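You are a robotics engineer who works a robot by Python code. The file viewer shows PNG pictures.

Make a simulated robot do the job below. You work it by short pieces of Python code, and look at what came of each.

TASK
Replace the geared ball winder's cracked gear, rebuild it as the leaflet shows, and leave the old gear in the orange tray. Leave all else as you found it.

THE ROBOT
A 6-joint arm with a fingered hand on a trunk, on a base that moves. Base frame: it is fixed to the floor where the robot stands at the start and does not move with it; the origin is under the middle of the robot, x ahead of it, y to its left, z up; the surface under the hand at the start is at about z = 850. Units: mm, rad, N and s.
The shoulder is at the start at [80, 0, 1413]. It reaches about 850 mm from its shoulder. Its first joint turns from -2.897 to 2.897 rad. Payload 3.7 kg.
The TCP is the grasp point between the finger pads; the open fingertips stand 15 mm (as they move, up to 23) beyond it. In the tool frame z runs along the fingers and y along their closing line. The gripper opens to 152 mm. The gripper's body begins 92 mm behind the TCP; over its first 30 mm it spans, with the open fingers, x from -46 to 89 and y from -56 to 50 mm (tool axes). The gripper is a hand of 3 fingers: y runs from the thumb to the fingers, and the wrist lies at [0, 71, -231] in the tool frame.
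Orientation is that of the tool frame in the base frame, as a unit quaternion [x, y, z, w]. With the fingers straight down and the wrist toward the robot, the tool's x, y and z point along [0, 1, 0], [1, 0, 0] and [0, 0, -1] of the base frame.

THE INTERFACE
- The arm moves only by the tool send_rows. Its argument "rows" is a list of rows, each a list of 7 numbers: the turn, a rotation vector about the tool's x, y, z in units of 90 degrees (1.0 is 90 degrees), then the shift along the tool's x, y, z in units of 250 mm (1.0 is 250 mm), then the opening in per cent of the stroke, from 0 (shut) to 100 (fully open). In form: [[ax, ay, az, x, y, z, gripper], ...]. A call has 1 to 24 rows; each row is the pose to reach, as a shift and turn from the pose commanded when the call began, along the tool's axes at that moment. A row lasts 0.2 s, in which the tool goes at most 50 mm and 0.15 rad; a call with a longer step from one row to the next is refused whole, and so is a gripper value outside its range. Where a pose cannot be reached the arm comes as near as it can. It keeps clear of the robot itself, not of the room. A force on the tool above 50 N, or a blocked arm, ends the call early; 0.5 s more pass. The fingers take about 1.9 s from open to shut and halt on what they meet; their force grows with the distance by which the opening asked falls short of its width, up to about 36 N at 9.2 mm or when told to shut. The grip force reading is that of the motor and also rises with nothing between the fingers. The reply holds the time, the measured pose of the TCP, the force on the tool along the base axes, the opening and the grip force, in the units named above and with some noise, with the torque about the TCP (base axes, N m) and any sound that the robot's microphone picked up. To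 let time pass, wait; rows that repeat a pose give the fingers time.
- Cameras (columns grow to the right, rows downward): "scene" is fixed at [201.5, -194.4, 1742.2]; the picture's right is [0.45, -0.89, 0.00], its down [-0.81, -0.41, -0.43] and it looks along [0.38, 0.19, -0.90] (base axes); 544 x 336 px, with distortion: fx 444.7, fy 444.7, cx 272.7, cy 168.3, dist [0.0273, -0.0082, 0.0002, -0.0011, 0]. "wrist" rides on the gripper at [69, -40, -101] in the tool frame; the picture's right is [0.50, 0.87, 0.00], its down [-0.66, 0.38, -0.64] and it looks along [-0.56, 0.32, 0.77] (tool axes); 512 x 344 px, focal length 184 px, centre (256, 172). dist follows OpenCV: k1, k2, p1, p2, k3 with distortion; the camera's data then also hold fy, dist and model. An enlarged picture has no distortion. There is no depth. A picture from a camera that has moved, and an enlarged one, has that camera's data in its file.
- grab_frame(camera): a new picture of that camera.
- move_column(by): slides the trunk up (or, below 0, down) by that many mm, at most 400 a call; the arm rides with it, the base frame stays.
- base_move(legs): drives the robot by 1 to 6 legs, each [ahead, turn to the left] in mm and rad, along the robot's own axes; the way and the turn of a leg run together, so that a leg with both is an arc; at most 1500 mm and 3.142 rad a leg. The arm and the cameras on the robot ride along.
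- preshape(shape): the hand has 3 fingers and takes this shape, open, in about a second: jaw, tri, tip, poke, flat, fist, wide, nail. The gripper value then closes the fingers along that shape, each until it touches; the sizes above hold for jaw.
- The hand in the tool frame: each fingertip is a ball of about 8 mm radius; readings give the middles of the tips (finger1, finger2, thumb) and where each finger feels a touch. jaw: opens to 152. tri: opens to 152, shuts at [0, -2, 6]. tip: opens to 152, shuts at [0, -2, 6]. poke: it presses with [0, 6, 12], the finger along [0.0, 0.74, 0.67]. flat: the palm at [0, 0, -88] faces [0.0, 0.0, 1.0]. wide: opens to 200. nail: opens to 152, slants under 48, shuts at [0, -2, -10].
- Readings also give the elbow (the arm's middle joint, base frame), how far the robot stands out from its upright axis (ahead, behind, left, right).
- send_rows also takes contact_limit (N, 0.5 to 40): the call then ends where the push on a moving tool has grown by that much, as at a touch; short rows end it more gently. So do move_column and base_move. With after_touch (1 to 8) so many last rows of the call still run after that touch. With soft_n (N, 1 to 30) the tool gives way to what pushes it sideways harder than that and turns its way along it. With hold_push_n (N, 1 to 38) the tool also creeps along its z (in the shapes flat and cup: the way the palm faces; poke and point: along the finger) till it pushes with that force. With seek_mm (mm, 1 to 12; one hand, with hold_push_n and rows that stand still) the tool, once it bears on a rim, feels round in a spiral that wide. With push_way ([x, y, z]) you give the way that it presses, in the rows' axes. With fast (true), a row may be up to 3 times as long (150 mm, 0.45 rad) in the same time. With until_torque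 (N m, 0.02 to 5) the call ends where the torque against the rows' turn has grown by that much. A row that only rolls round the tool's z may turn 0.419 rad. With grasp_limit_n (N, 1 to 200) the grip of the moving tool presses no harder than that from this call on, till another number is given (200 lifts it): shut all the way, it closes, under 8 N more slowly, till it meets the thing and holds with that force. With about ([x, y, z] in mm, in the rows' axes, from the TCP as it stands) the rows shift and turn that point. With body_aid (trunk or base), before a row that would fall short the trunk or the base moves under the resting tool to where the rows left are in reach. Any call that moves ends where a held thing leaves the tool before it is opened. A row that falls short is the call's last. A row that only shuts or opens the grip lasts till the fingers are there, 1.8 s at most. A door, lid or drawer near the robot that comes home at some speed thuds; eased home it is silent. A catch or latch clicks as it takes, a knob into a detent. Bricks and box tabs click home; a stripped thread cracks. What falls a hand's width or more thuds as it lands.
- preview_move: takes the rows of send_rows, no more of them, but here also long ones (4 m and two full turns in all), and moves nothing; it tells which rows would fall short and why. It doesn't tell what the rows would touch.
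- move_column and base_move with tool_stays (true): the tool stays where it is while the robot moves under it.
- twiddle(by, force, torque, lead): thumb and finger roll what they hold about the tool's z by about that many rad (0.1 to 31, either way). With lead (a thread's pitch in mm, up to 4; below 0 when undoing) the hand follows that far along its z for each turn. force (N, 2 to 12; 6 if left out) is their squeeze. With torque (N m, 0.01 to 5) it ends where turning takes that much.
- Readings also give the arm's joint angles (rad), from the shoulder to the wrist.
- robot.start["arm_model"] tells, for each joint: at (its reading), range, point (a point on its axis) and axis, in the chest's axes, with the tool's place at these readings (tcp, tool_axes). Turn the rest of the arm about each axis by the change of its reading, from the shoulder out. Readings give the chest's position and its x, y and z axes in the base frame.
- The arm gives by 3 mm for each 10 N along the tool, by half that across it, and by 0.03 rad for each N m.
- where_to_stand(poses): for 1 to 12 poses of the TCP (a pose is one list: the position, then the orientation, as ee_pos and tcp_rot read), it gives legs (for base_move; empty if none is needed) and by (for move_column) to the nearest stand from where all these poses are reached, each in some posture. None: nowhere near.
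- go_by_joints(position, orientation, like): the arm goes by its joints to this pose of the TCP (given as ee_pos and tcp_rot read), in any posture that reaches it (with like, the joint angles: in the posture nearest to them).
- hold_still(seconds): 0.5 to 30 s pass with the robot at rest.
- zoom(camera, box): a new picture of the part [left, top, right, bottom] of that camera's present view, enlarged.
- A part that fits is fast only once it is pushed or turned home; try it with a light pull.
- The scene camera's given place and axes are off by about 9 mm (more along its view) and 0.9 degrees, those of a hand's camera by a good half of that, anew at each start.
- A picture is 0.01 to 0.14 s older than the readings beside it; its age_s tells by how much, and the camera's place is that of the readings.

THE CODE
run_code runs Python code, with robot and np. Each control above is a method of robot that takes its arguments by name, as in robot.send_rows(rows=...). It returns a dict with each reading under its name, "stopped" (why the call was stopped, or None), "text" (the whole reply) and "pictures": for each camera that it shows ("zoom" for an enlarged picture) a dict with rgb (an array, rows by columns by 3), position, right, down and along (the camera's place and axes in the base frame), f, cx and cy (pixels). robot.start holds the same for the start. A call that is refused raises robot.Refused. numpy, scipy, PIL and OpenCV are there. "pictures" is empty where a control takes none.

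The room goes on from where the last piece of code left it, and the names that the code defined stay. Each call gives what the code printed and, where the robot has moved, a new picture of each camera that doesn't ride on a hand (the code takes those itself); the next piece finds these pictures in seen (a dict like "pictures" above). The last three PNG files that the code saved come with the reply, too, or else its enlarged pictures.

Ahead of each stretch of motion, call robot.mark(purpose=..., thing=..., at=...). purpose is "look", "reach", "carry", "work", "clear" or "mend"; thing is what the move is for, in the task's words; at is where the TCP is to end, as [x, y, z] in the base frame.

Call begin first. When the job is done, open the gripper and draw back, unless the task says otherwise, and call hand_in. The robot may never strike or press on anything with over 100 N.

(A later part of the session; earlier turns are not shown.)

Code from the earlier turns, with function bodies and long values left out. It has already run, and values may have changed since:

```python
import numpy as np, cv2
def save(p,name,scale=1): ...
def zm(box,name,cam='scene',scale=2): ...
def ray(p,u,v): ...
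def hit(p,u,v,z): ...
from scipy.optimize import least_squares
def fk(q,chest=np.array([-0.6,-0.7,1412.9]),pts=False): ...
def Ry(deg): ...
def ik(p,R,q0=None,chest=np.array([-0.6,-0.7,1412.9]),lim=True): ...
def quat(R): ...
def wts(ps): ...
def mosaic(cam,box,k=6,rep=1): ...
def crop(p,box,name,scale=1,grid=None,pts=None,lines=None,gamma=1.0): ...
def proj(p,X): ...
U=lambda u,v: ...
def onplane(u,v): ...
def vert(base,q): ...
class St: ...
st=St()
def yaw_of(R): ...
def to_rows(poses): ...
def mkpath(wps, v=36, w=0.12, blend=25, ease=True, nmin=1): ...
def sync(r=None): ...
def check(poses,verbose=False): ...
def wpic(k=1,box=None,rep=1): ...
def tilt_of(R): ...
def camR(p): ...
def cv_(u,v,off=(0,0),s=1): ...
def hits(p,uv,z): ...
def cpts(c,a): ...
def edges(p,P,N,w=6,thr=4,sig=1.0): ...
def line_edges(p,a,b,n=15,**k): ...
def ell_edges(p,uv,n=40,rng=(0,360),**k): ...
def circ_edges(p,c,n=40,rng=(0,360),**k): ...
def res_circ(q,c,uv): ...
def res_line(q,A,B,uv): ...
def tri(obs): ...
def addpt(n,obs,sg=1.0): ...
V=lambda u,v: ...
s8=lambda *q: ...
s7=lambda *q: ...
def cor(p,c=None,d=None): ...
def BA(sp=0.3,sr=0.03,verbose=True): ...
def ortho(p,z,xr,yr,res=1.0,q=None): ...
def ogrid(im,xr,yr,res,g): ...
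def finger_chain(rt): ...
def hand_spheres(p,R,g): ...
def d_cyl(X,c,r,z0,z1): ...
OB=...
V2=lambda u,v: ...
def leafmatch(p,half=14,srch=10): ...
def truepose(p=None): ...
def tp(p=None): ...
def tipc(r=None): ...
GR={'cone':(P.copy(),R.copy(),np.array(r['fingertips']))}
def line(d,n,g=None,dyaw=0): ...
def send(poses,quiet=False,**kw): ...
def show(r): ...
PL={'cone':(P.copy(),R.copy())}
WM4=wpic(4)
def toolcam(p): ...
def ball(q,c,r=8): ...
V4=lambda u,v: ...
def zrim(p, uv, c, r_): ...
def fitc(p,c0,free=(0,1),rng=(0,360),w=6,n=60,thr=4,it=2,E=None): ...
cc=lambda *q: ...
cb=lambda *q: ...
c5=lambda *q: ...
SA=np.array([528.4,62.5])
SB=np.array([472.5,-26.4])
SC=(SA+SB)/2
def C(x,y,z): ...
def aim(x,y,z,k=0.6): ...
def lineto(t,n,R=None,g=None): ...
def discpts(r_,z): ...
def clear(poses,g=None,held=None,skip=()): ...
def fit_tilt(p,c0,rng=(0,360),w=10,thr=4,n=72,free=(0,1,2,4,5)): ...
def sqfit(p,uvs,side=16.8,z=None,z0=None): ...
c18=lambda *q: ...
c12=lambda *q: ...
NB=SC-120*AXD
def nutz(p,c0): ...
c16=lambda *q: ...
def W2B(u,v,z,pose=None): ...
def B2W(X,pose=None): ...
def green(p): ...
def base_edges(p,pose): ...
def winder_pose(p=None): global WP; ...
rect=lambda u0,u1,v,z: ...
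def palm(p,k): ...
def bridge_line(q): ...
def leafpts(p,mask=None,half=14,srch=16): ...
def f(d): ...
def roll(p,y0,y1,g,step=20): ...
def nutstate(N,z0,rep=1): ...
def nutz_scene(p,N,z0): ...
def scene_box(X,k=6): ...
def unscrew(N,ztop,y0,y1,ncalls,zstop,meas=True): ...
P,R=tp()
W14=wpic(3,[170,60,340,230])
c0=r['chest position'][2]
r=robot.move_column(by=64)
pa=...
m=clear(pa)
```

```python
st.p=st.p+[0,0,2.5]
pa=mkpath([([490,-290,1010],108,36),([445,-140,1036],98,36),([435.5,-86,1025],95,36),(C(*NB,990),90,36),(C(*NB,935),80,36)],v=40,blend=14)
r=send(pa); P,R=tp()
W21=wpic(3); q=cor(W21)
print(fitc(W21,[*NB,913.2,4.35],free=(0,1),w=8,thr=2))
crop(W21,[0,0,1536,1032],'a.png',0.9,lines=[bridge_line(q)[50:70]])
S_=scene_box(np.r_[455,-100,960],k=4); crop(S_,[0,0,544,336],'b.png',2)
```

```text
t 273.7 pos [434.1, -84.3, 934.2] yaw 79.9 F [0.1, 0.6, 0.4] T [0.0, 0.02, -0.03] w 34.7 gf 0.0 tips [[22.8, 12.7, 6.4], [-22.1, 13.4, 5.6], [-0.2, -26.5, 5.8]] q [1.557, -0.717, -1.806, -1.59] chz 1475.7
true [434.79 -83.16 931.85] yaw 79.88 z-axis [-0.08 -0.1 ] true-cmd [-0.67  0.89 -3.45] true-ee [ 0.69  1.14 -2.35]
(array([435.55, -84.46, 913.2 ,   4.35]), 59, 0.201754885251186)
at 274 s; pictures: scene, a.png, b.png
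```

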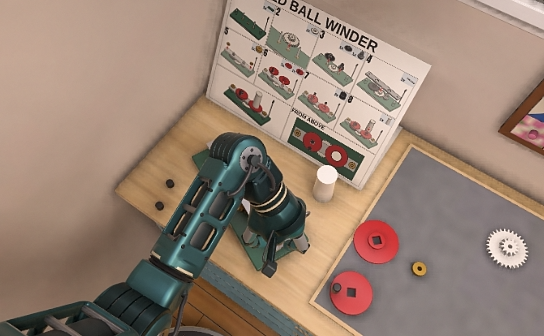

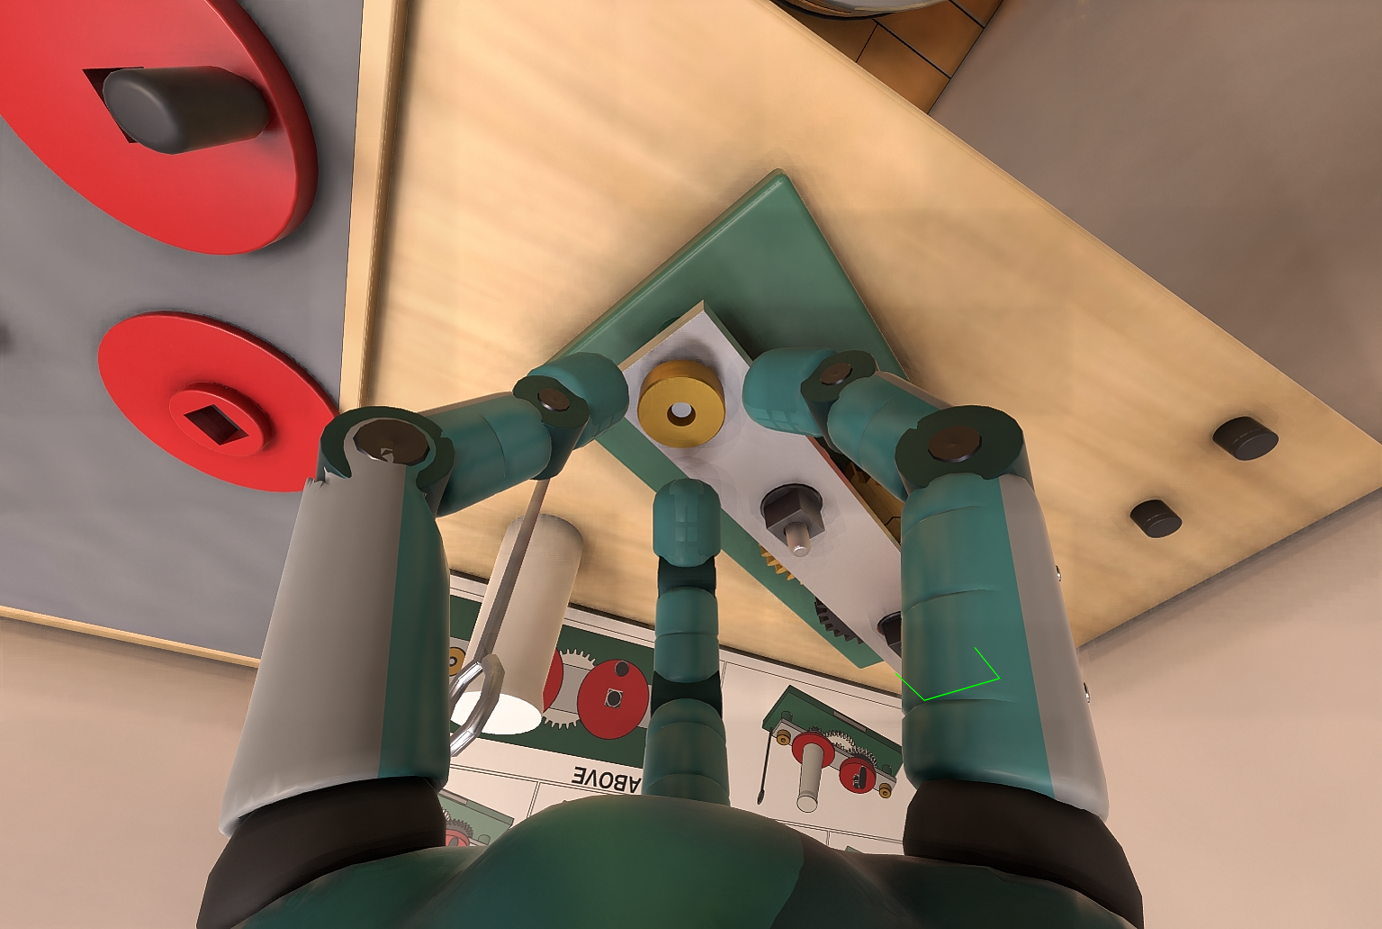

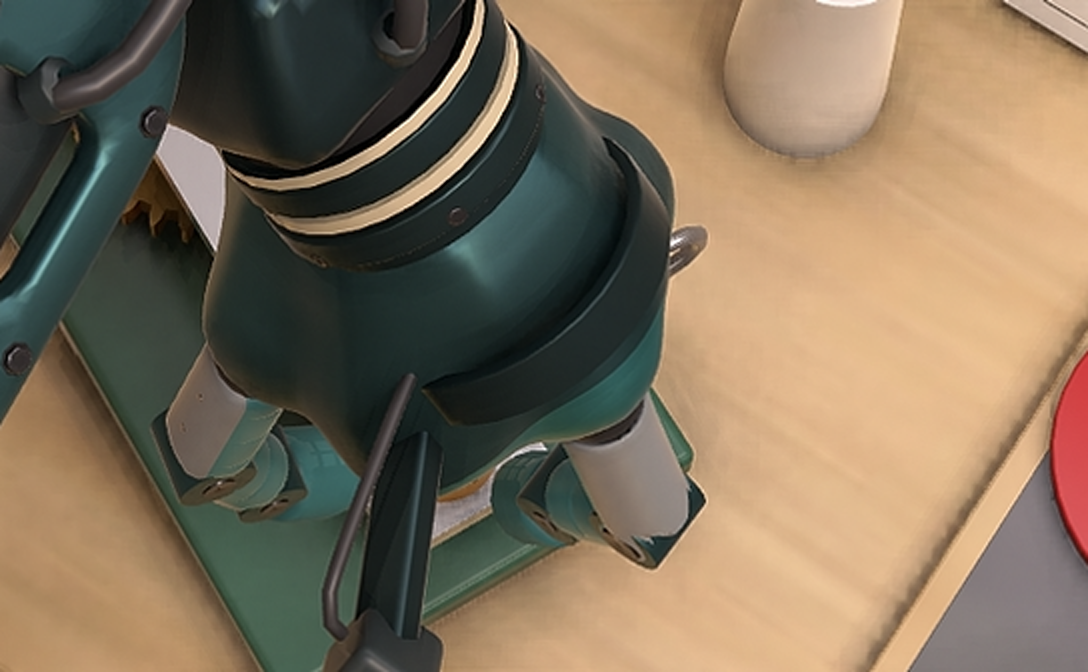

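```python
p_=st.p+[1.4,-0.4,-19.0]; print(p_)
pa=[(st.p+(p_-st.p)*t,Ry(y),g) for t,y,g in [(.3,74,36),(.6,68,35),(.85,61,34),(1,54,33)]]
check(pa); clear(pa)
r=send(pa,contact_limit=3); P,R=tp()
assert not r['stopped']
robot.mark(purpose='work',thing='unscrew the near brass nut',at=[436.6,-83.6,919])
r=send([(p_,st.R,0)]+roll(p_,54,104,0,8.4),grasp_limit_n=8,contact_limit=9); P,R=tp(); print(tipc())
z,p2,n,e=nutstate(NB,913.5); print(z)
W21=wpic(2); crop(W21,[0,0,1024,688],'a.png',1.3)
```

```text
[436.86 -84.45 916.3 ]
rows 4 ik err 0.0 q5min -1.98 q6min -1.50 q3min 1.35
every row is in reach
fingertips at the last pose, as now bent (base frame): [[426.0, -61.0, 909.0], [462.0, -87.0, 910.0], [421.0, -106.0, 910.0]]
clear {'guide': 12, 'shaftB': 34}
t 275.0 pos [435.9, -85.2, 917.3] yaw 53.9 F [0.6, -0.1, 0.4] T [-0.01, 0.01, -0.01] w 32.9 gf 0.0 tips [[21.3, 13.1, 6.9], [-21.6, 12.4, 5.3], [-0.1, -24.7, 5.8]] q [1.354, -0.642, -1.986, -1.175] chz 1475.7
true [437.13 -84.45 915.27] yaw 53.93 z-axis [ 0.16 -0.28] true-cmd [ 0.27  0.   -1.03] true-ee [ 1.23  0.75 -2.03]
t 277.5 pos [437.5, -84.6, 916.8] yaw 104.1 F [-1.8, -1.3, -0.2] T [-0.02, 0.03, -0.01] w 22.1 gf 5.8 tips [[17.1, 10.0, 6.4], [-17.1, 9.9, 6.4], [0.1, -19.2, 6.2]] q [1.6, -0.667, -1.51, -1.894] chz 1475.0
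   | touch: [[12.3, 6.1, 5.8], [-10.6, 9.0, 5.8], [-0.5, -12.4, 6.0]]
true [438.61 -85.   915.03] yaw 103.98 z-axis [-0.14 -0.03] true-cmd [ 1.75 -0.55 -1.27] true-ee [ 1.11 -0.4  -1.77]
(array([0.03, 0.39]), np.float64(11.590708649316394))
911.7681194373565
at 277 s; pictures: scene, a.png
```

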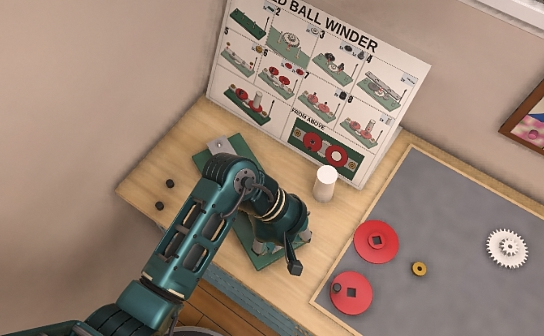

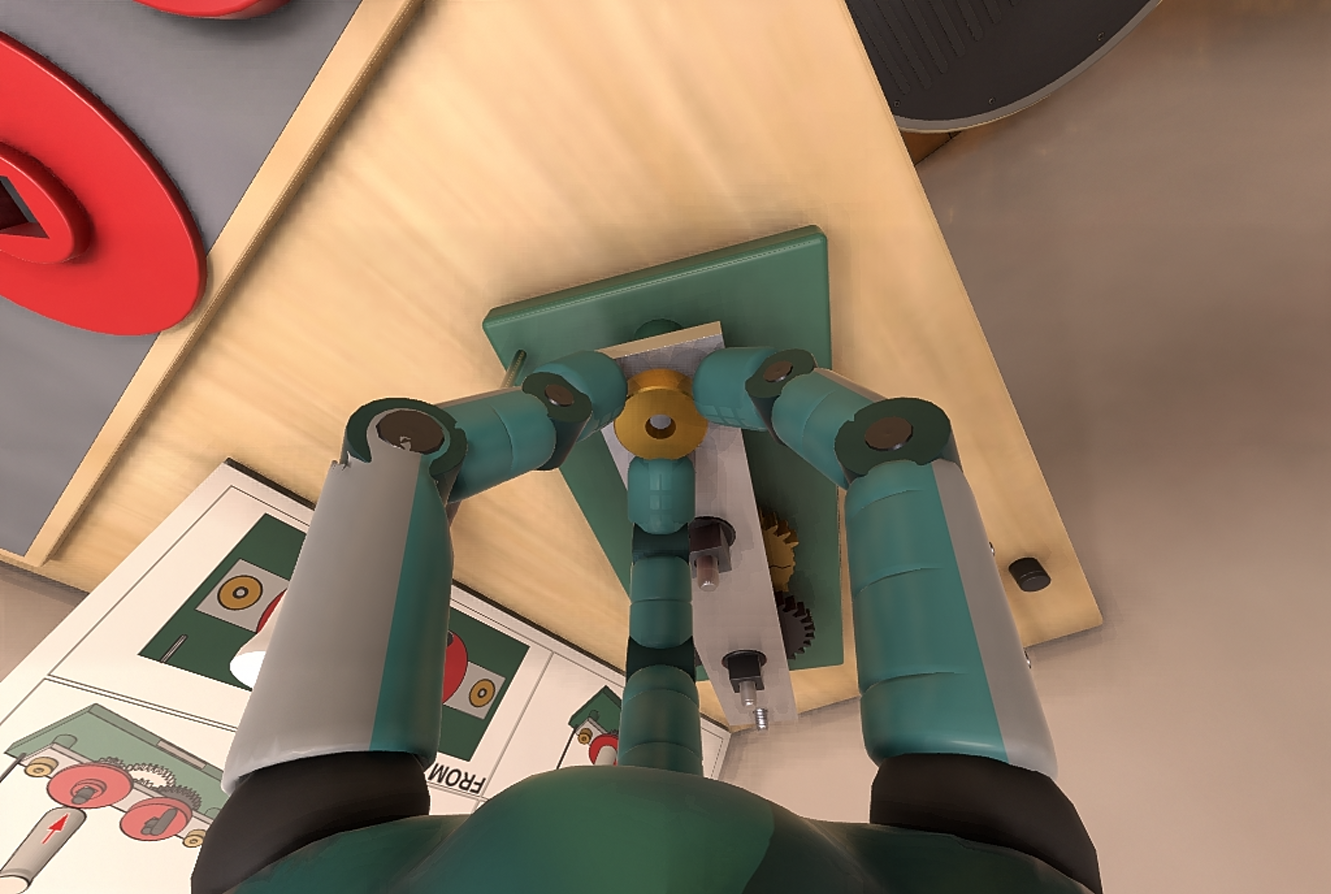

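```python
def nutB_h(z0):
    p=wpic(5,[205,110,307,178.8]); q=cor(p)
    a_,b_=proj(q,W2B([-136.9,-136.9],[17,2],898.7)); 
    im=cv2.GaussianBlur(p['rgb'].astype(np.float32),(0,0),1)
    E=line_edges(p,a_+[0,0],b_+[0,0],w=14,n=12)
    return p,E
p,E=nutB_h(913.5); q=cor(p)
crop(p,[0,0,510,344],'a.png',2,pts=E,lines=[proj(q,W2B([-100,-136.9,-136.9,-100],[21.9,21.9,-21.9,-21.9],898.7))])
```

```text
at 277 s; pictures: a.png
```

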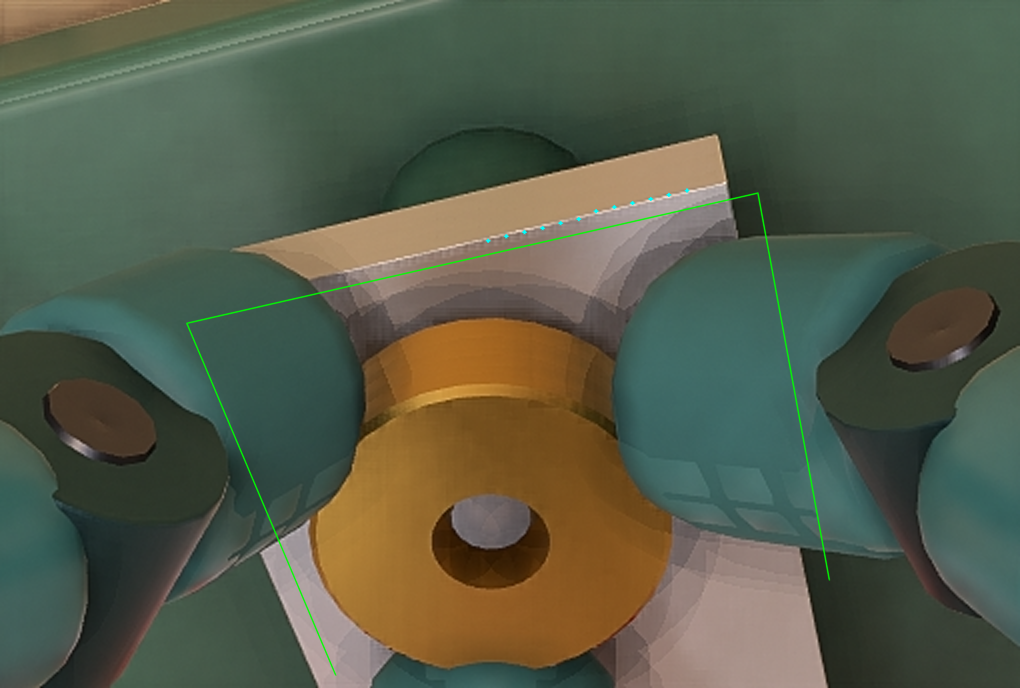

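```python
SM6=winder_pose(); print(W2B([120,52.5,-52.5,-120],0,0))
crop(SM6,[0,0,810,900],'a.png',1.1)
```

```text
winder [500.42  18.05  57.85] moved [-0.03 -0.    0.01] n 57 ends 22 res 0.00
[[564.29 119.64   0.  ]
 [528.36  62.49   0.  ]
 [472.48 -26.4    0.  ]
 [436.56 -83.55   0.  ]]
at 277 s; pictures: a.png
```

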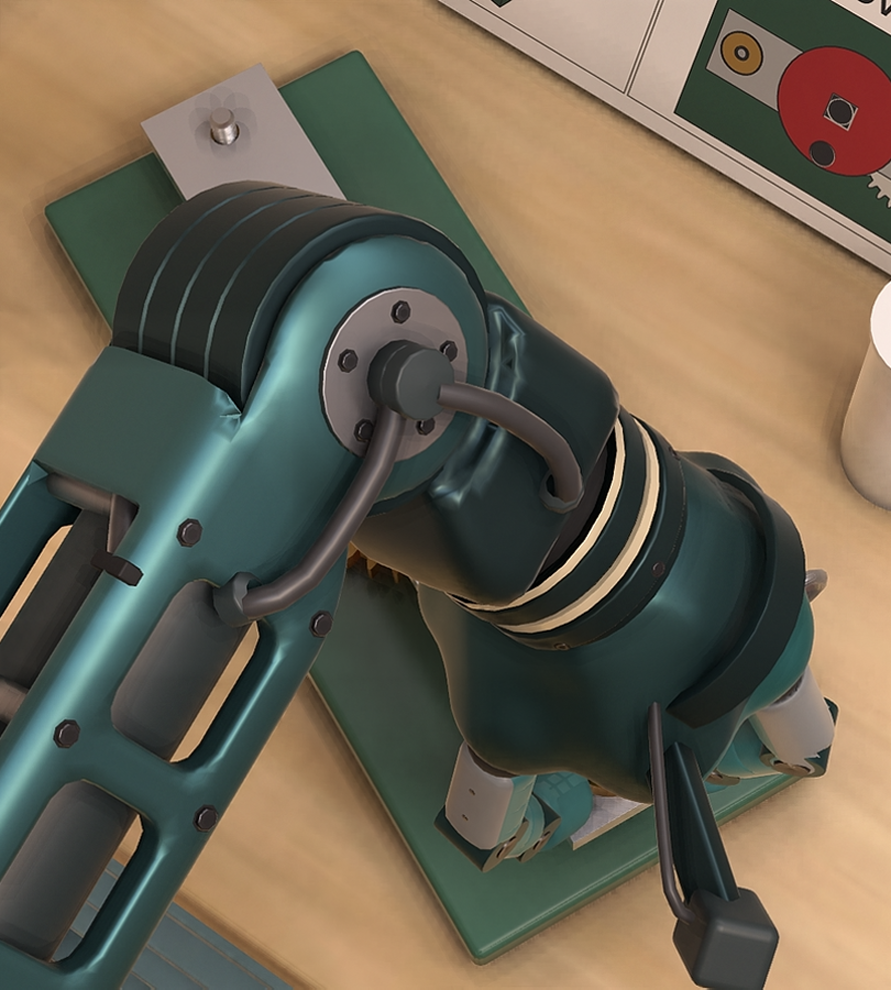

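```python
def nutB_h(z0):
    p=wpic(5,[205,110,307,178.8]); q=cor(p)
    a_,b_=proj(q,W2B([-136.9,-136.9],[15,1],898.7)); E=line_edges(p,a_,b_,w=16,n=12,thr=2)
    du=np.median(B2W(hits(q,E,898.7))[:,0])+136.9
    c,n,e=fitc(p,[*NB,z0,4.35],free=(0,1),w=16,thr=2,n=40,rng=(-50,140))
    o=q['position']; d=c[:3]-o; uo=B2W(o)[0]; uc=B2W(c[:2])[0]-du*(o[2]-z0)/(o[2]-898.7)
    return o[2]+d[2]*(-120-uo)/(uc-uo),p,du,e
print([nutB_h(913.5)[k] for k in (0,2,3)])
def strokes(p0,dz,y0,y1,ncalls,z0,meas):
    # y0: grip yaw, y1: end yaw
    s=np.sign(y1-y0); k_=0
    for k in range(ncalls):
        pa=[]
        for j in range(3):
            k_+=1; p1=p0+[0,0,dz*k_]
            pa+=[(st.p if j==0 else pa[-1][0],Ry(y1),31),(p1,Ry(y1-8*s),31)]+roll(p1,y1-8*s,y0,31,23)+[(p1,Ry(y0),0)]+roll(p1,y0,y1,0,17.5)
        r=send(pa,quiet=True,grasp_limit_n=8)
        if r['stopped']: break
        z,p,du,e=meas(z0+dz*k_)
        print('t',r['time'],'nut top %.2f (exp %.2f)'%(z,z0+dz*k_),'du %.1f e %.2f'%(du,e),'F',r['wrist_force'],'T',r['ft_torque'],[l for l in r['text'].split('\n') if 'heard' in l])
        if abs(z-z0-dz*k_)>0.9: break
    return p0+[0,0,dz*k_],z0+dz*k_,p
z0=nutB_h(913.5)[0]
pB,zt,Wn=strokes(p_+[-0.6,0.4,-1.3],1.25*50/360,54,104,5,z0,nutB_h); crop(Wn,[0,0,510,344],'a.png',2)
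```

```text
[np.float64(912.3350214118628), np.float64(-1.1835453538174932), 0.12992883854241152]
t 286.6 nut top 913.49 (exp 912.85) du -0.3 e 0.09 F [0.2, -1.8, 0.2] T [-0.02, -0.01, -0.04] []
t 297.0 nut top 913.14 (exp 913.37) du -1.2 e 0.10 F [-0.3, 0.2, 1.3] T [-0.01, -0.01, -0.04] []
t 306.6 nut top 915.02 (exp 913.90) du -0.3 e 0.10 F [-0.4, 2.0, 0.5] T [0.02, 0.01, -0.04] []
at 307 s; pictures: scene, a.png
```

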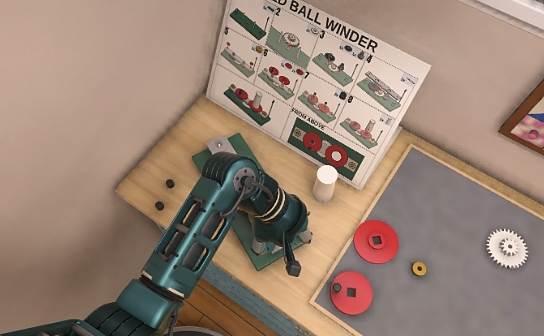

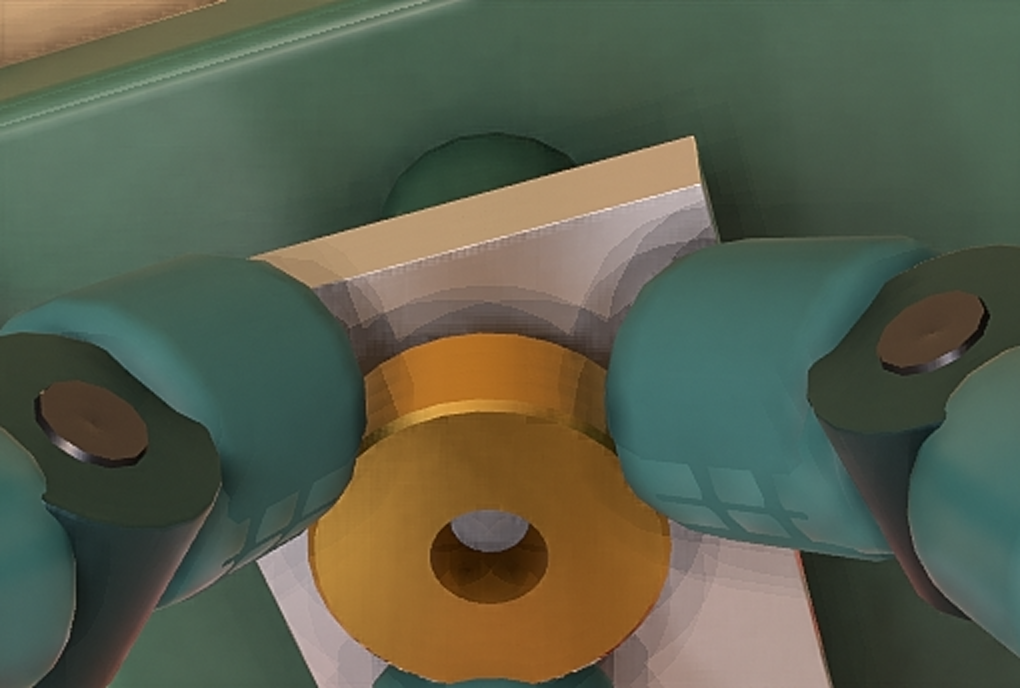

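```python
def studvis(z0):
    p=wpic(5,[205,115,307,183.8]); im=cv2.GaussianBlur(p['rgb'].astype(np.float32),(0,0),0.8)
    m=(im[...,2]/(im[...,0]+1)>0.8)[205:285,215:275]&(im[205:285,215:275,0]>im[205:285,215:275,1]-3); 
    return p,m.sum(0).max()
def strokes(p0,dz,y0,y1,n,meas=studvis):
    s=np.sign(y1-y0); k_=0
    while k_<n:
        pa=[]
        for j in range(min(3,n-k_)):
            k_+=1; p1=p0+[0,0,dz*k_]
            pa+=[(st.p if j==0 else pa[-1][0],Ry(y1),31),(p1,Ry(y1-8*s),31)]+roll(p1,y1-8*s,y0,31,23)+[(p1,Ry(y0),0)]+roll(p1,y0,y1,0,17.5)
        r=send(pa,quiet=True,grasp_limit_n=8)
        if r['stopped']: break
        p,v=meas(0)
        print('t',r['time'],'strokes',k_,'stud px',v,'F',r['wrist_force'],'T',r['ft_torque'],'w',r['grip_width'],[l for l in r['text'].split('\n') if 'heard' in l])
    return p0+[0,0,dz*k_],p
print(studvis(0)[1])
pB,Wn=strokes(pB,1.25*50/360,54,104,19); crop(Wn,[0,0,510,344],'a.png',2)
r=send([(st.p+[0,0,z],st.R,0) for z in (1.5,3.5,6,9,12,15)],contact_limit=3.5); P,R=tp()
p,v=studvis(0); crop(p,[0,0,510,344],'b.png',2)
```

```text
19
t 315.5 strokes 3 stud px 17 F [-0.1, 0.4, 0.1] T [0.0, -0.02, -0.05] w 22.2 []
t 325.1 strokes 6 stud px 15 F [-0.5, -0.3, 0.0] T [0.01, -0.03, 0.01] w 21.9 []
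t 334.8 strokes 9 stud px 12 F [0.1, -2.2, 0.2] T [-0.04, -0.02, -0.02] w 22.7 []
t 344.7 strokes 12 stud px 9 F [0.1, -0.3, 0.0] T [0.01, -0.02, -0.01] w 23.1 []
t 354.8 strokes 15 stud px 5 F [1.9, 0.9, 0.4] T [0.04, 0.0, -0.02] w 24.8 []
t 364.0 strokes 18 stud px 0 F [0.6, -1.7, 0.1] T [-0.02, 0.0, -0.04] w 20.0 []
t 367.7 strokes 19 stud px 0 F [2.2, -1.4, -0.3] T [-0.03, -0.05, -0.03] w 23.6 []
t 368.8 pos [434.4, -86.2, 919.8] yaw 104.1 F [1.1, -2.2, 0.8] T [-0.05, 0.01, -0.01] w 23.6 gf 8.4 tips [[16.8, 10.0, 5.6], [-16.9, 9.6, 6.9], [0.3, -18.5, 6.0]] q [1.621, -0.672, -1.517, -1.899] chz 1475.1
   | touch: [[11.6, 7.6, 4.5], [-13.2, 7.0, 5.9], [-0.8, -13.6, 5.6]]
   | stopped in row 3: the force on the tool changed by as much as was asked; the commanded pose now lies on the row's line, as far along as the tool got
true [437.07 -84.07 919.03] yaw 104.07 z-axis [ 0.11 -0.29] true-cmd [ 0.81 -0.02 -0.83] true-ee [ 2.67  2.13 -0.77]
at 369 s; pictures: scene, a.png, b.png
```

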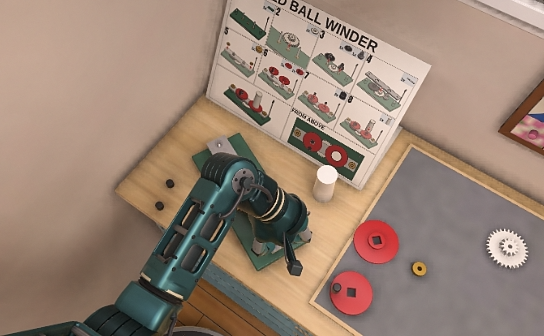

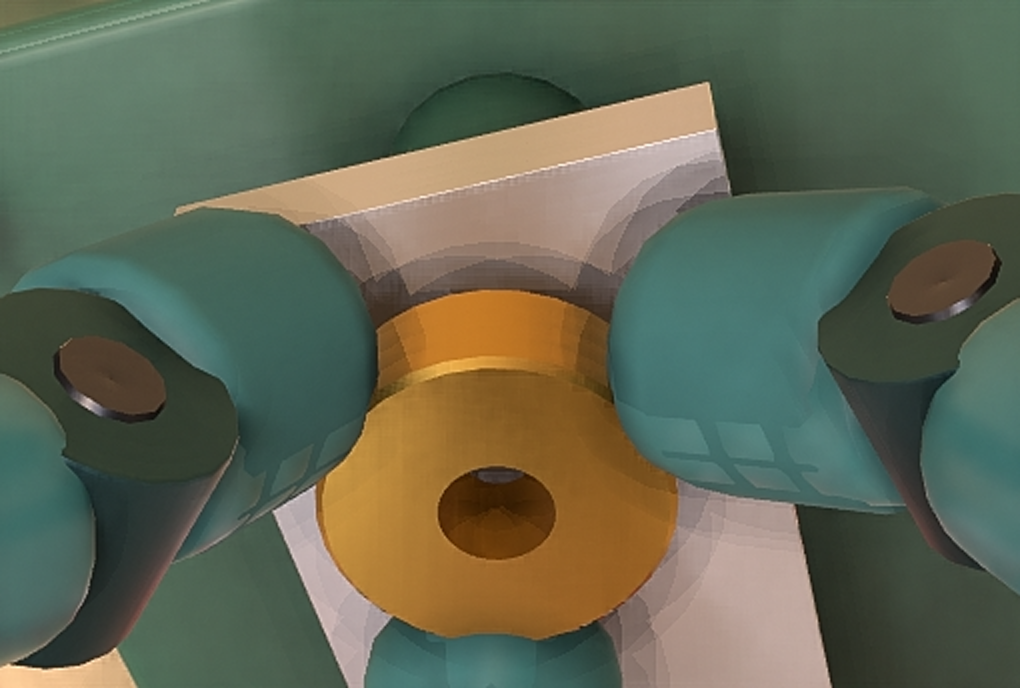

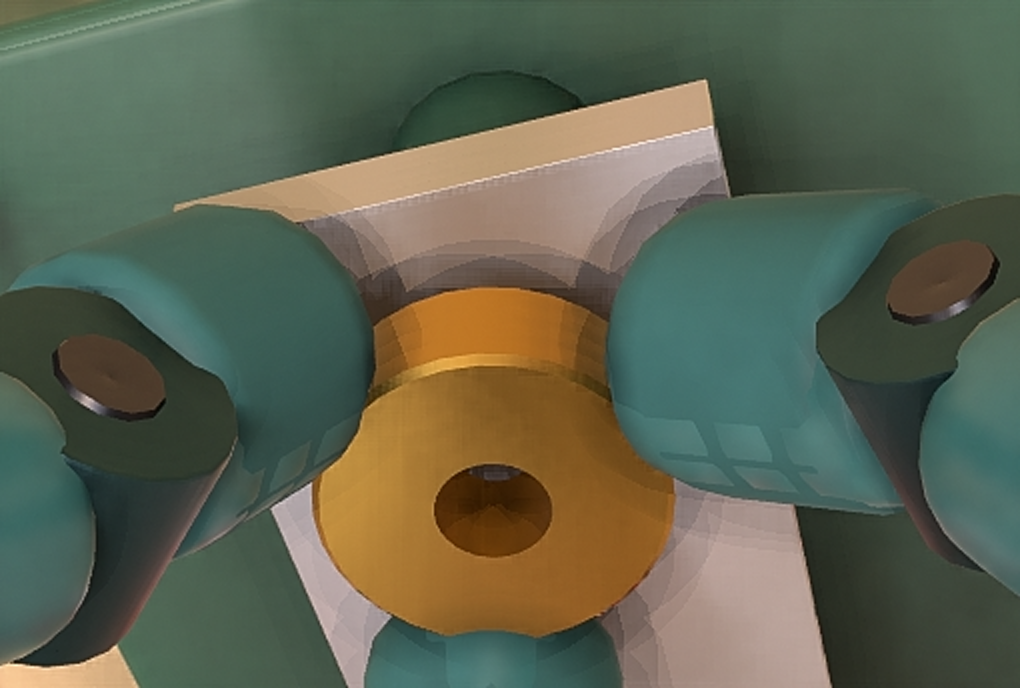

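```python
pB,Wn=strokes(pB+[0.5,0.0,0],1.25*50/360,54,104,3); crop(Wn,[0,0,510,344],'a.png',2)
r=send([(st.p+[0,0,z],st.R,0) for z in (1.5,3.5,6,9,12,15)],contact_limit=3.5); P,R=tp()
p,v=studvis(0); crop(p,[0,0,510,344],'b.png',2)
```

```text
t 378.4 strokes 3 stud px 0 F [-0.6, -0.7, 0.0] T [-0.03, 0.0, 0.01] w 22.3 []
t 380.1 pos [436.2, -86.0, 936.1] yaw 103.9 F [-0.3, 0.3, -0.5] T [0.01, 0.01, -0.02] w 22.3 gf 8.3 tips [[16.5, 9.8, 5.6], [-15.8, 9.1, 5.8], [0.3, -18.5, 6.0]] q [1.677, -0.667, -1.567, -1.939] chz 1474.3
   | touch: [[10.7, 6.8, 6.1], [-11.9, 6.1, 5.6], [0.6, -13.1, 6.6]]
true [437.75 -85.65 936.39] yaw 103.97 z-axis [ 0.04 -0.05] true-cmd [ 0.98 -1.6   1.01] true-ee [1.55 0.35 0.29]
at 380 s; pictures: scene, a.png, b.png
```

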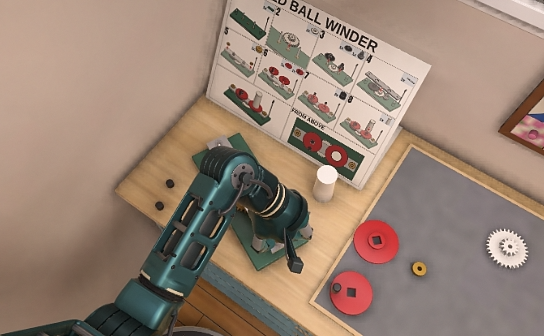

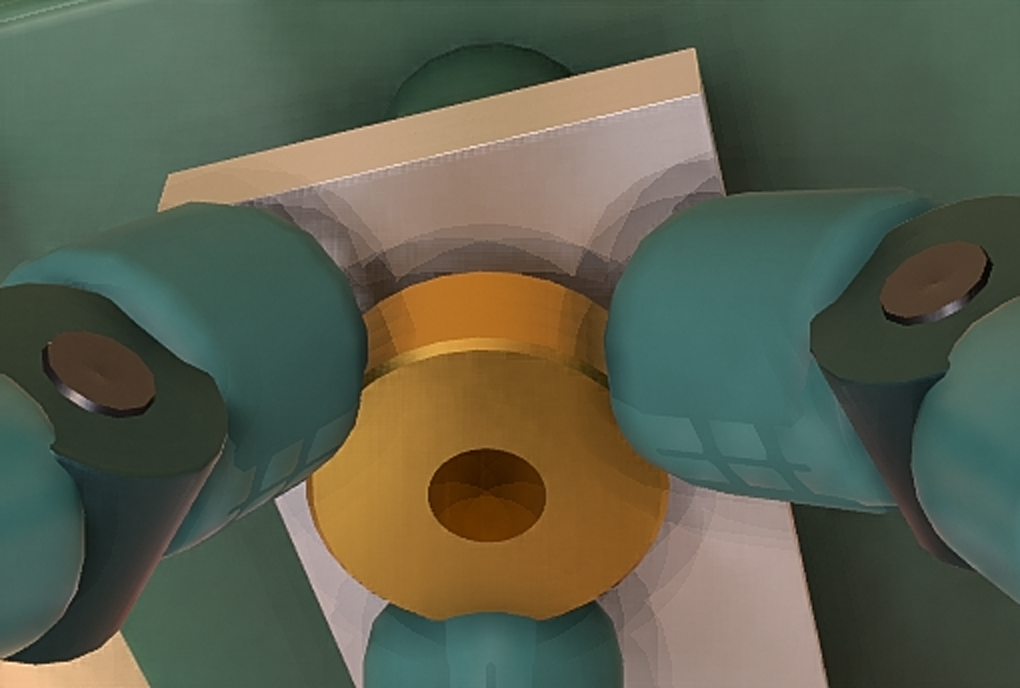

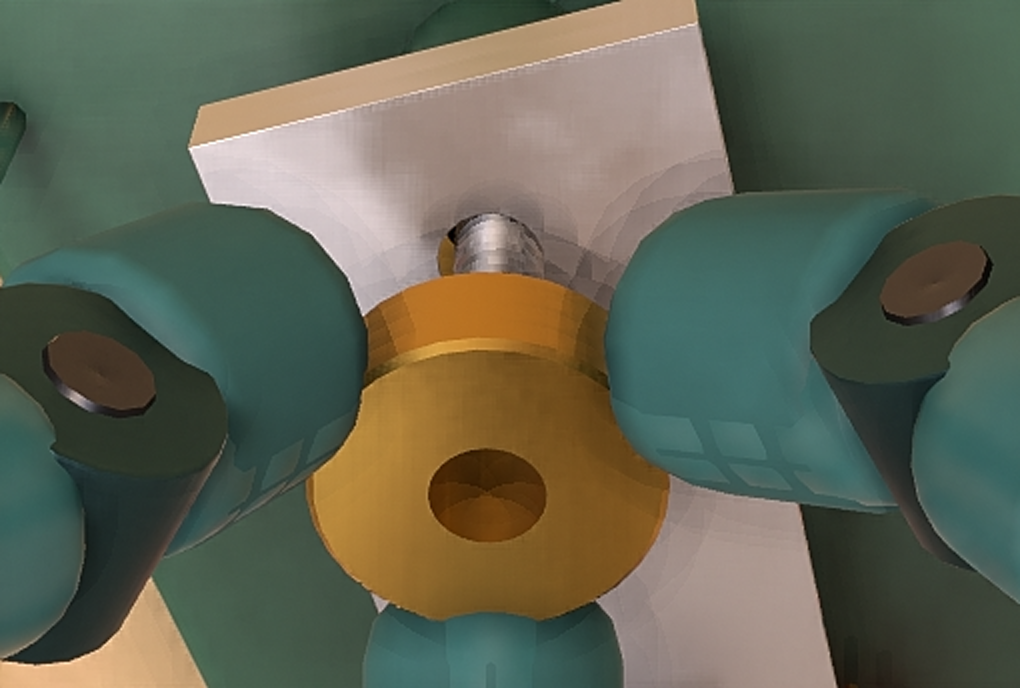

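```python
GR['nutB']=(P.copy(),R.copy(),np.array(r['fingertips']))
robot.mark(purpose='carry',thing='the near brass nut, to the mat',at=[392,-409,875])
pa=mkpath([(C(434,-84,965),94,None),([432,-88,1032],96,None),([415,-200,1030],100,None),(C(392,-409,985),100,None),(C(392,-409,947),100,None)],v=40,blend=16)
check(pa); m=clear(pa,g=22); assert m>6
r=send(pa,quiet=True); assert not r['stopped']
def column(by,**k):
    r=robot.move_column(by=by,**k); st.r=r; st.p=st.p+[0,0,by]; show(r); return r
r=column(-64)
r=send(line([0,0,-14],7),contact_limit=2.0); P,R=tp(); PL['nutB']=(P.copy(),R.copy())
W14=wpic(3,[170,60,340,230]); crop(W14,[0,0,510,510],'a.png',1.6,gamma=0.8)
```

```text
rows 14 ik err 0.0 q5min -1.89 q6min -2.56 q3min 1.18
every row is in reach
fingertips at the last pose, as now bent (base frame): [[373.0, -402.0, 943.0], [405.0, -398.0, 943.0], [394.0, -428.0, 943.0]]
clear {'guide': 9, 'shaftB': 34}
t 384.7 pos [391.6, -409.9, 886.2] yaw 100.1 F [-0.3, 0.5, -0.1] T [0.01, 0.0, 0.02] w 22.1 gf 7.6 tips [[16.5, 9.8, 5.6], [-16.9, 9.2, 7.2], [0.3, -18.5, 6.0]] q [1.189, -0.389, -1.079, -2.515] chz 1412.4
   | touch: [[10.8, 6.9, 5.8], [-11.9, 6.3, 5.6], [1.0, -12.2, 6.0]]
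t 386.6 pos [391.5, -409.4, 876.0] yaw 100.1 F [0.5, 1.5, -0.2] T [0.04, 0.0, 0.03] w 23.1 gf 7.9 tips [[16.5, 9.8, 5.6], [-16.9, 9.2, 7.2], [0.3, -19.0, 4.1]] q [1.147, -0.398, -1.042, -2.496] chz 1412.4
   | touch: [[10.0, 7.1, 5.7], [-12.0, 6.0, 5.8], [1.3, -13.1, 4.3]]
   | stopped in row 7: the force on the tool changed by as much as was asked; the commanded pose now lies on the row's line, as far along as the tool got
true [ 393.9  -409.21  874.36] yaw 100.07 z-axis [0.11 0.05] true-cmd [ 3.    0.29 -1.64] true-ee [ 2.4   0.19 -1.64]
at 387 s; pictures: scene, a.png
```

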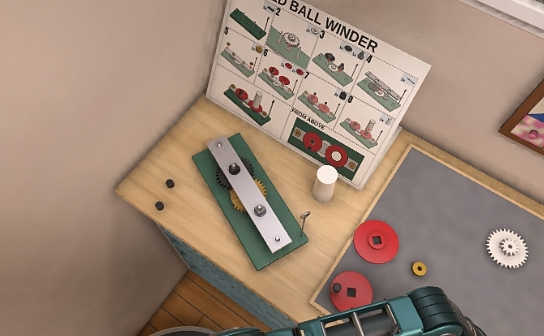

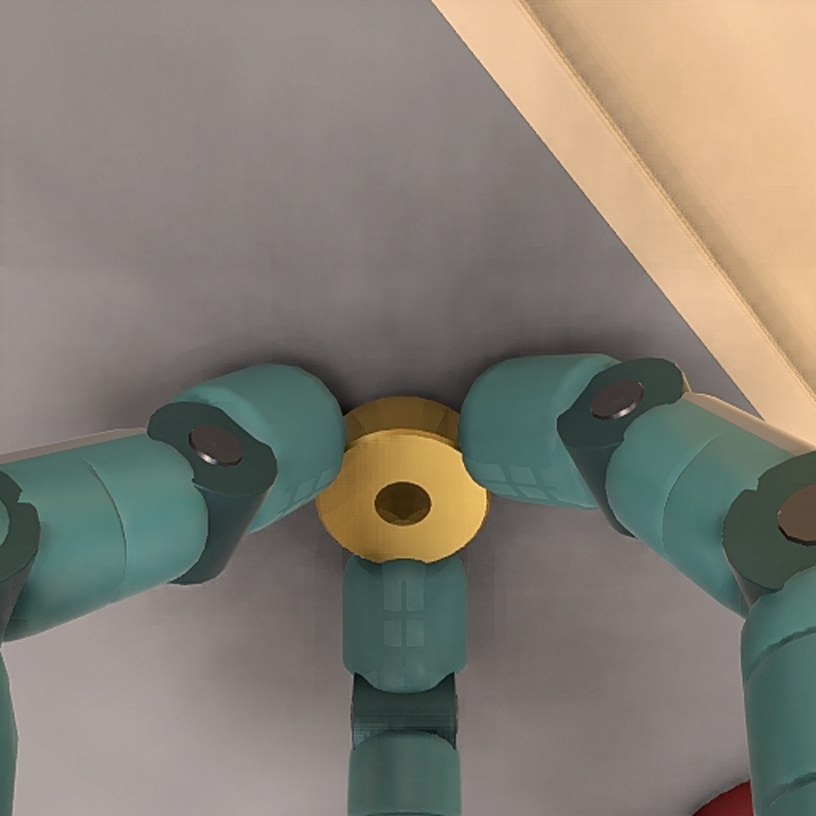

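```python
SM7=winder_pose()
crop(SM7,[140,130,560,560],'a.png',2.6,gamma=0.6,grid=50)
crop(WM4,[1130,700,1400,1060],'b.png',3.2,gamma=0.5,grid=50)
```

```text
winder [500.45  18.11  57.86] moved [0.   0.06 0.02] n 110 ends 28 res 0.01
at 387 s; pictures: a.png, b.png
```

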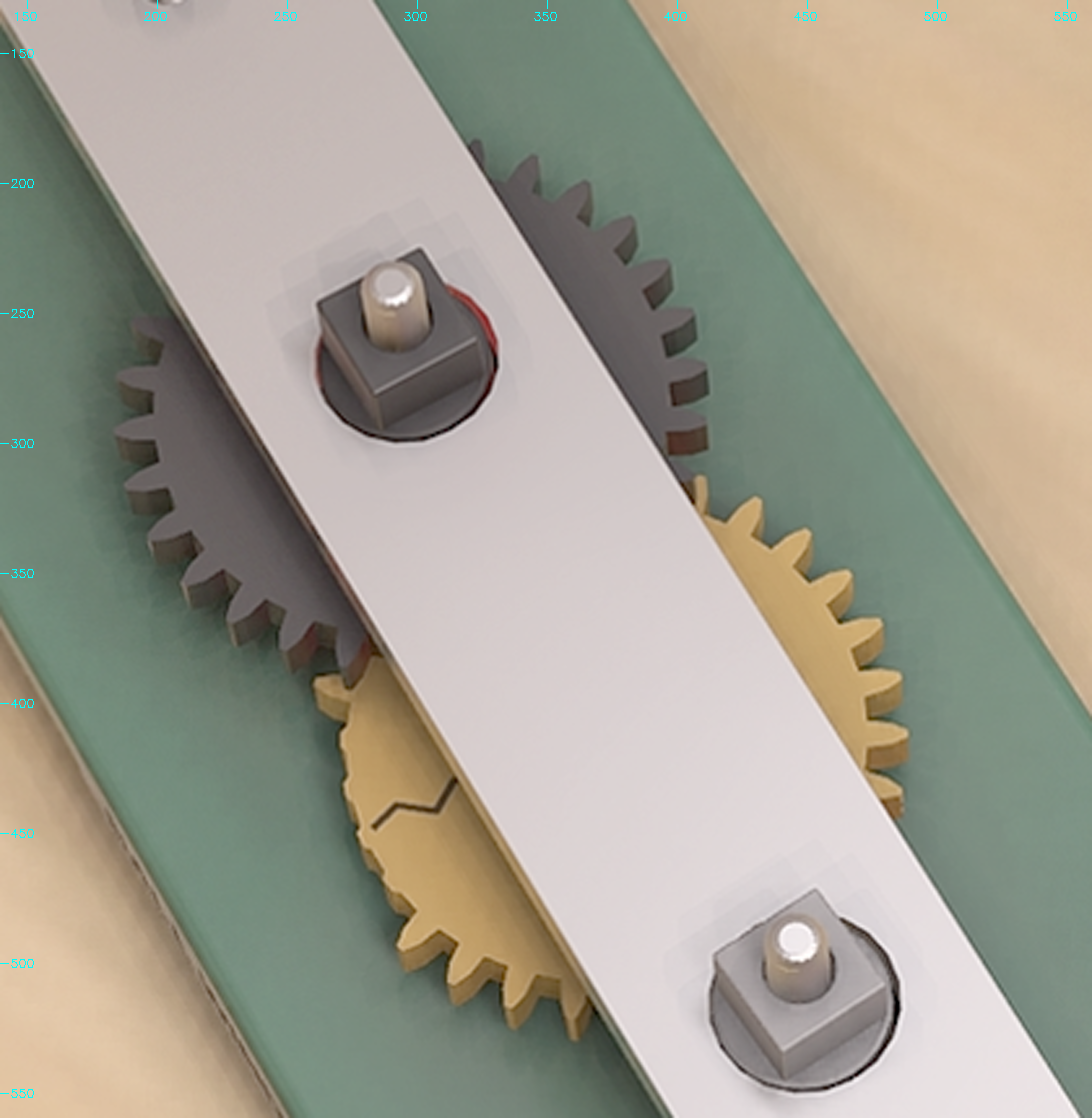

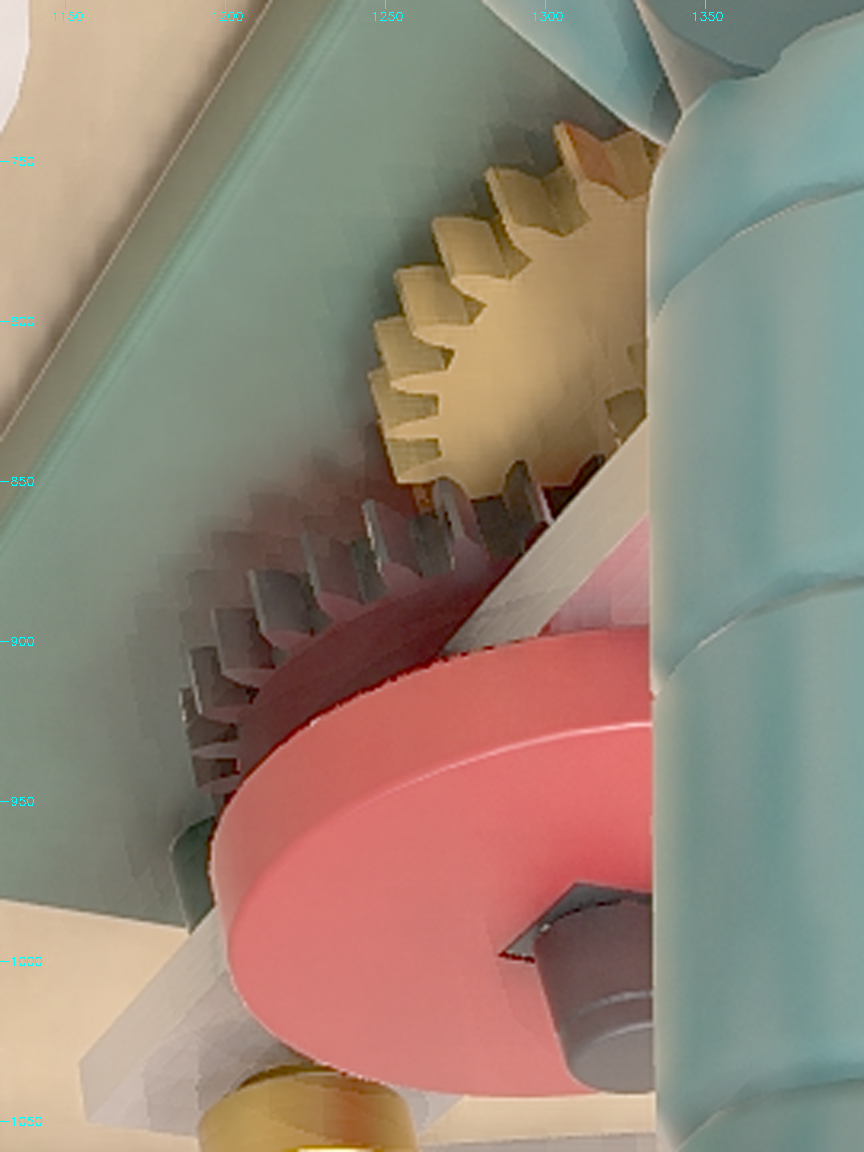

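```python
def gearfit(p,uvs,N,c,z,R_=40,free='zRp'):
    q=cor(p); uvs=np.array(uvs,float); X=hits(q,uvs,z); an=np.arctan2(X[:,1]-c[1],X[:,0]-c[0]); ph=np.angle(np.exp(1j*N*an).mean())/N
    k=np.round((an-ph)/(2*np.pi/N)); x0=np.array([c[0],c[1],z,R_,ph],float); fi=['xyzRp'.index(ch) for ch in free]
    def f(x):
        v=x0.copy(); v[fi]=x; A=v[4]+k*2*np.pi/N
        return (proj(q,np.c_[v[0]+v[3]*np.cos(A),v[1]+v[3]*np.sin(A),np.full(len(A),v[2])])-uvs).ravel()
    s_=least_squares(f,x0[fi]); v=x0.copy(); v[fi]=s_.x; v[4]=np.degrees(v[4])%(360/N); return v,float(np.sqrt((s_.fun**2).mean()))
c26=lambda *q:cv_(*q,(140,130),2.6)
tA=[c26(*q) for q in [(534,156),(587,182),(633,219),(668,262),(692,311),(705,364),(704,416),(132,321),(116,377),(115,433),(125,489),(150,541),(184,588),(228,623),(281,648)]]
tM=[c26(*q) for q in [(758,497),(808,531),(850,572),(882,621),(901,676),(907,733),(315,683),(398,946),(449,982),(508,1004)]]
print('big black',gearfit(SM7,tA,30,SA,888),'old',gearfit(SM7,tM,30,SC,878))
c32=lambda *q:cv_(*q,(1130,700),3.2)
print('w4',gearfit(WM4,[c32(*q) for q in [(583,177),(507,226),(450,277),(412,326),(391,383)]],30,SC,878,free='zp'),gearfit(WM4,[c32(*q) for q in [(452,540),(386,563),(320,595),(265,630),(226,670)]],30,SA,888,free='zp'))
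q=cor(SM7)
sqA=sqfit(SM7,[c26(*q_) for q_ in [(317,303),(421,247),(478,339),(374,394)]],z=911.7); sqB=sqfit(SM7,[c26(*q_) for q_ in [(713,958),(817,888),(887,982),(782,1049)]],z=911.7); print(sqA,sqB)
```

```text
big black (array([528.4 ,  62.5 , 887.58,  39.67,   4.65]), 0.6137698461246963) old (array([500.45,  18.05, 879.18,  39.71,   9.92]), 0.5582738470525598)
w4 (array([500.45,  18.05, 877.9 ,  40.  ,  10.05]), 0.5992512678334477) (array([528.4 ,  62.5 , 888.07,  40.  ,   3.95]), 1.0288729412952708)
(array([528.32,  62.37,  15.51,  58.43]), 0.2611596583577125) (array([472.93, -26.76,  15.51,  62.74]), 1.066285608921703)
at 387 s; pictures: none, as the robot has not moved
```

```python
OB['bigA']=lambda X:d_cyl(X,SA,40,879,888)
robot.mark(purpose='clear',thing='the near brass nut',at=[393,-409,900])
r=send([(st.p,st.R,36),(st.p+[0,0,1],st.R,36),(st.p+[0,0,16],st.R,36)],quiet=True)
G=W2B(-18,11.5,902); print(G)
robot.mark(purpose='reach',thing='the bridge plate',at=list(G))
pa=mkpath([([398,-385,960],102,40),([430,-200,1034],120,60),([462,-70,1034],140,76),(C(G[0],G[1],985),147.85,78),(C(G[0],G[1],928),147.85,78)],v=42,blend=22)
check(pa); m=clear(pa); assert m>6
r=send(pa+[pa[-1]]); P,R=tp()
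W22=wpic(3,[80,0,430,260]); q=cor(W22)
crop(W22,[0,0,1050,780],'a.png',1.2,lines=[bridge_line(q)[18:60],bridge_line(q)[60:102]])
```

```text
[481.14   8.98 902.  ]
rows 15 ik err 0.0 q5min -1.79 q6min -2.73 q3min 1.29
every row is in reach
fingertips at the last pose, as now bent (base frame): [[458.0, -4.0, 921.0], [482.0, 35.0, 921.0], [503.0, -5.0, 921.0]]
clear {'guide': 21, 'shaftB': 18, 'shaftA': 28, 'bigA': 27}
t 391.8 pos [481.6, 8.2, 923.3] yaw 147.9 F [0.5, 0.5, 0.8] T [0.01, 0.01, 0.0] w 76.9 gf 0.0 tips [[39.3, 22.7, 5.8], [-39.6, 22.3, 6.7], [-0.1, -47.1, 6.5]] q [1.813, -0.436, -1.428, -2.503] chz 1412.4
true [482.44  10.3  923.19] yaw 147.72 z-axis [-0.08 -0.08] true-cmd [ 2.4   1.82 -5.11] true-ee [ 0.84  2.1  -0.11]
at 392 s; pictures: scene, a.png
```

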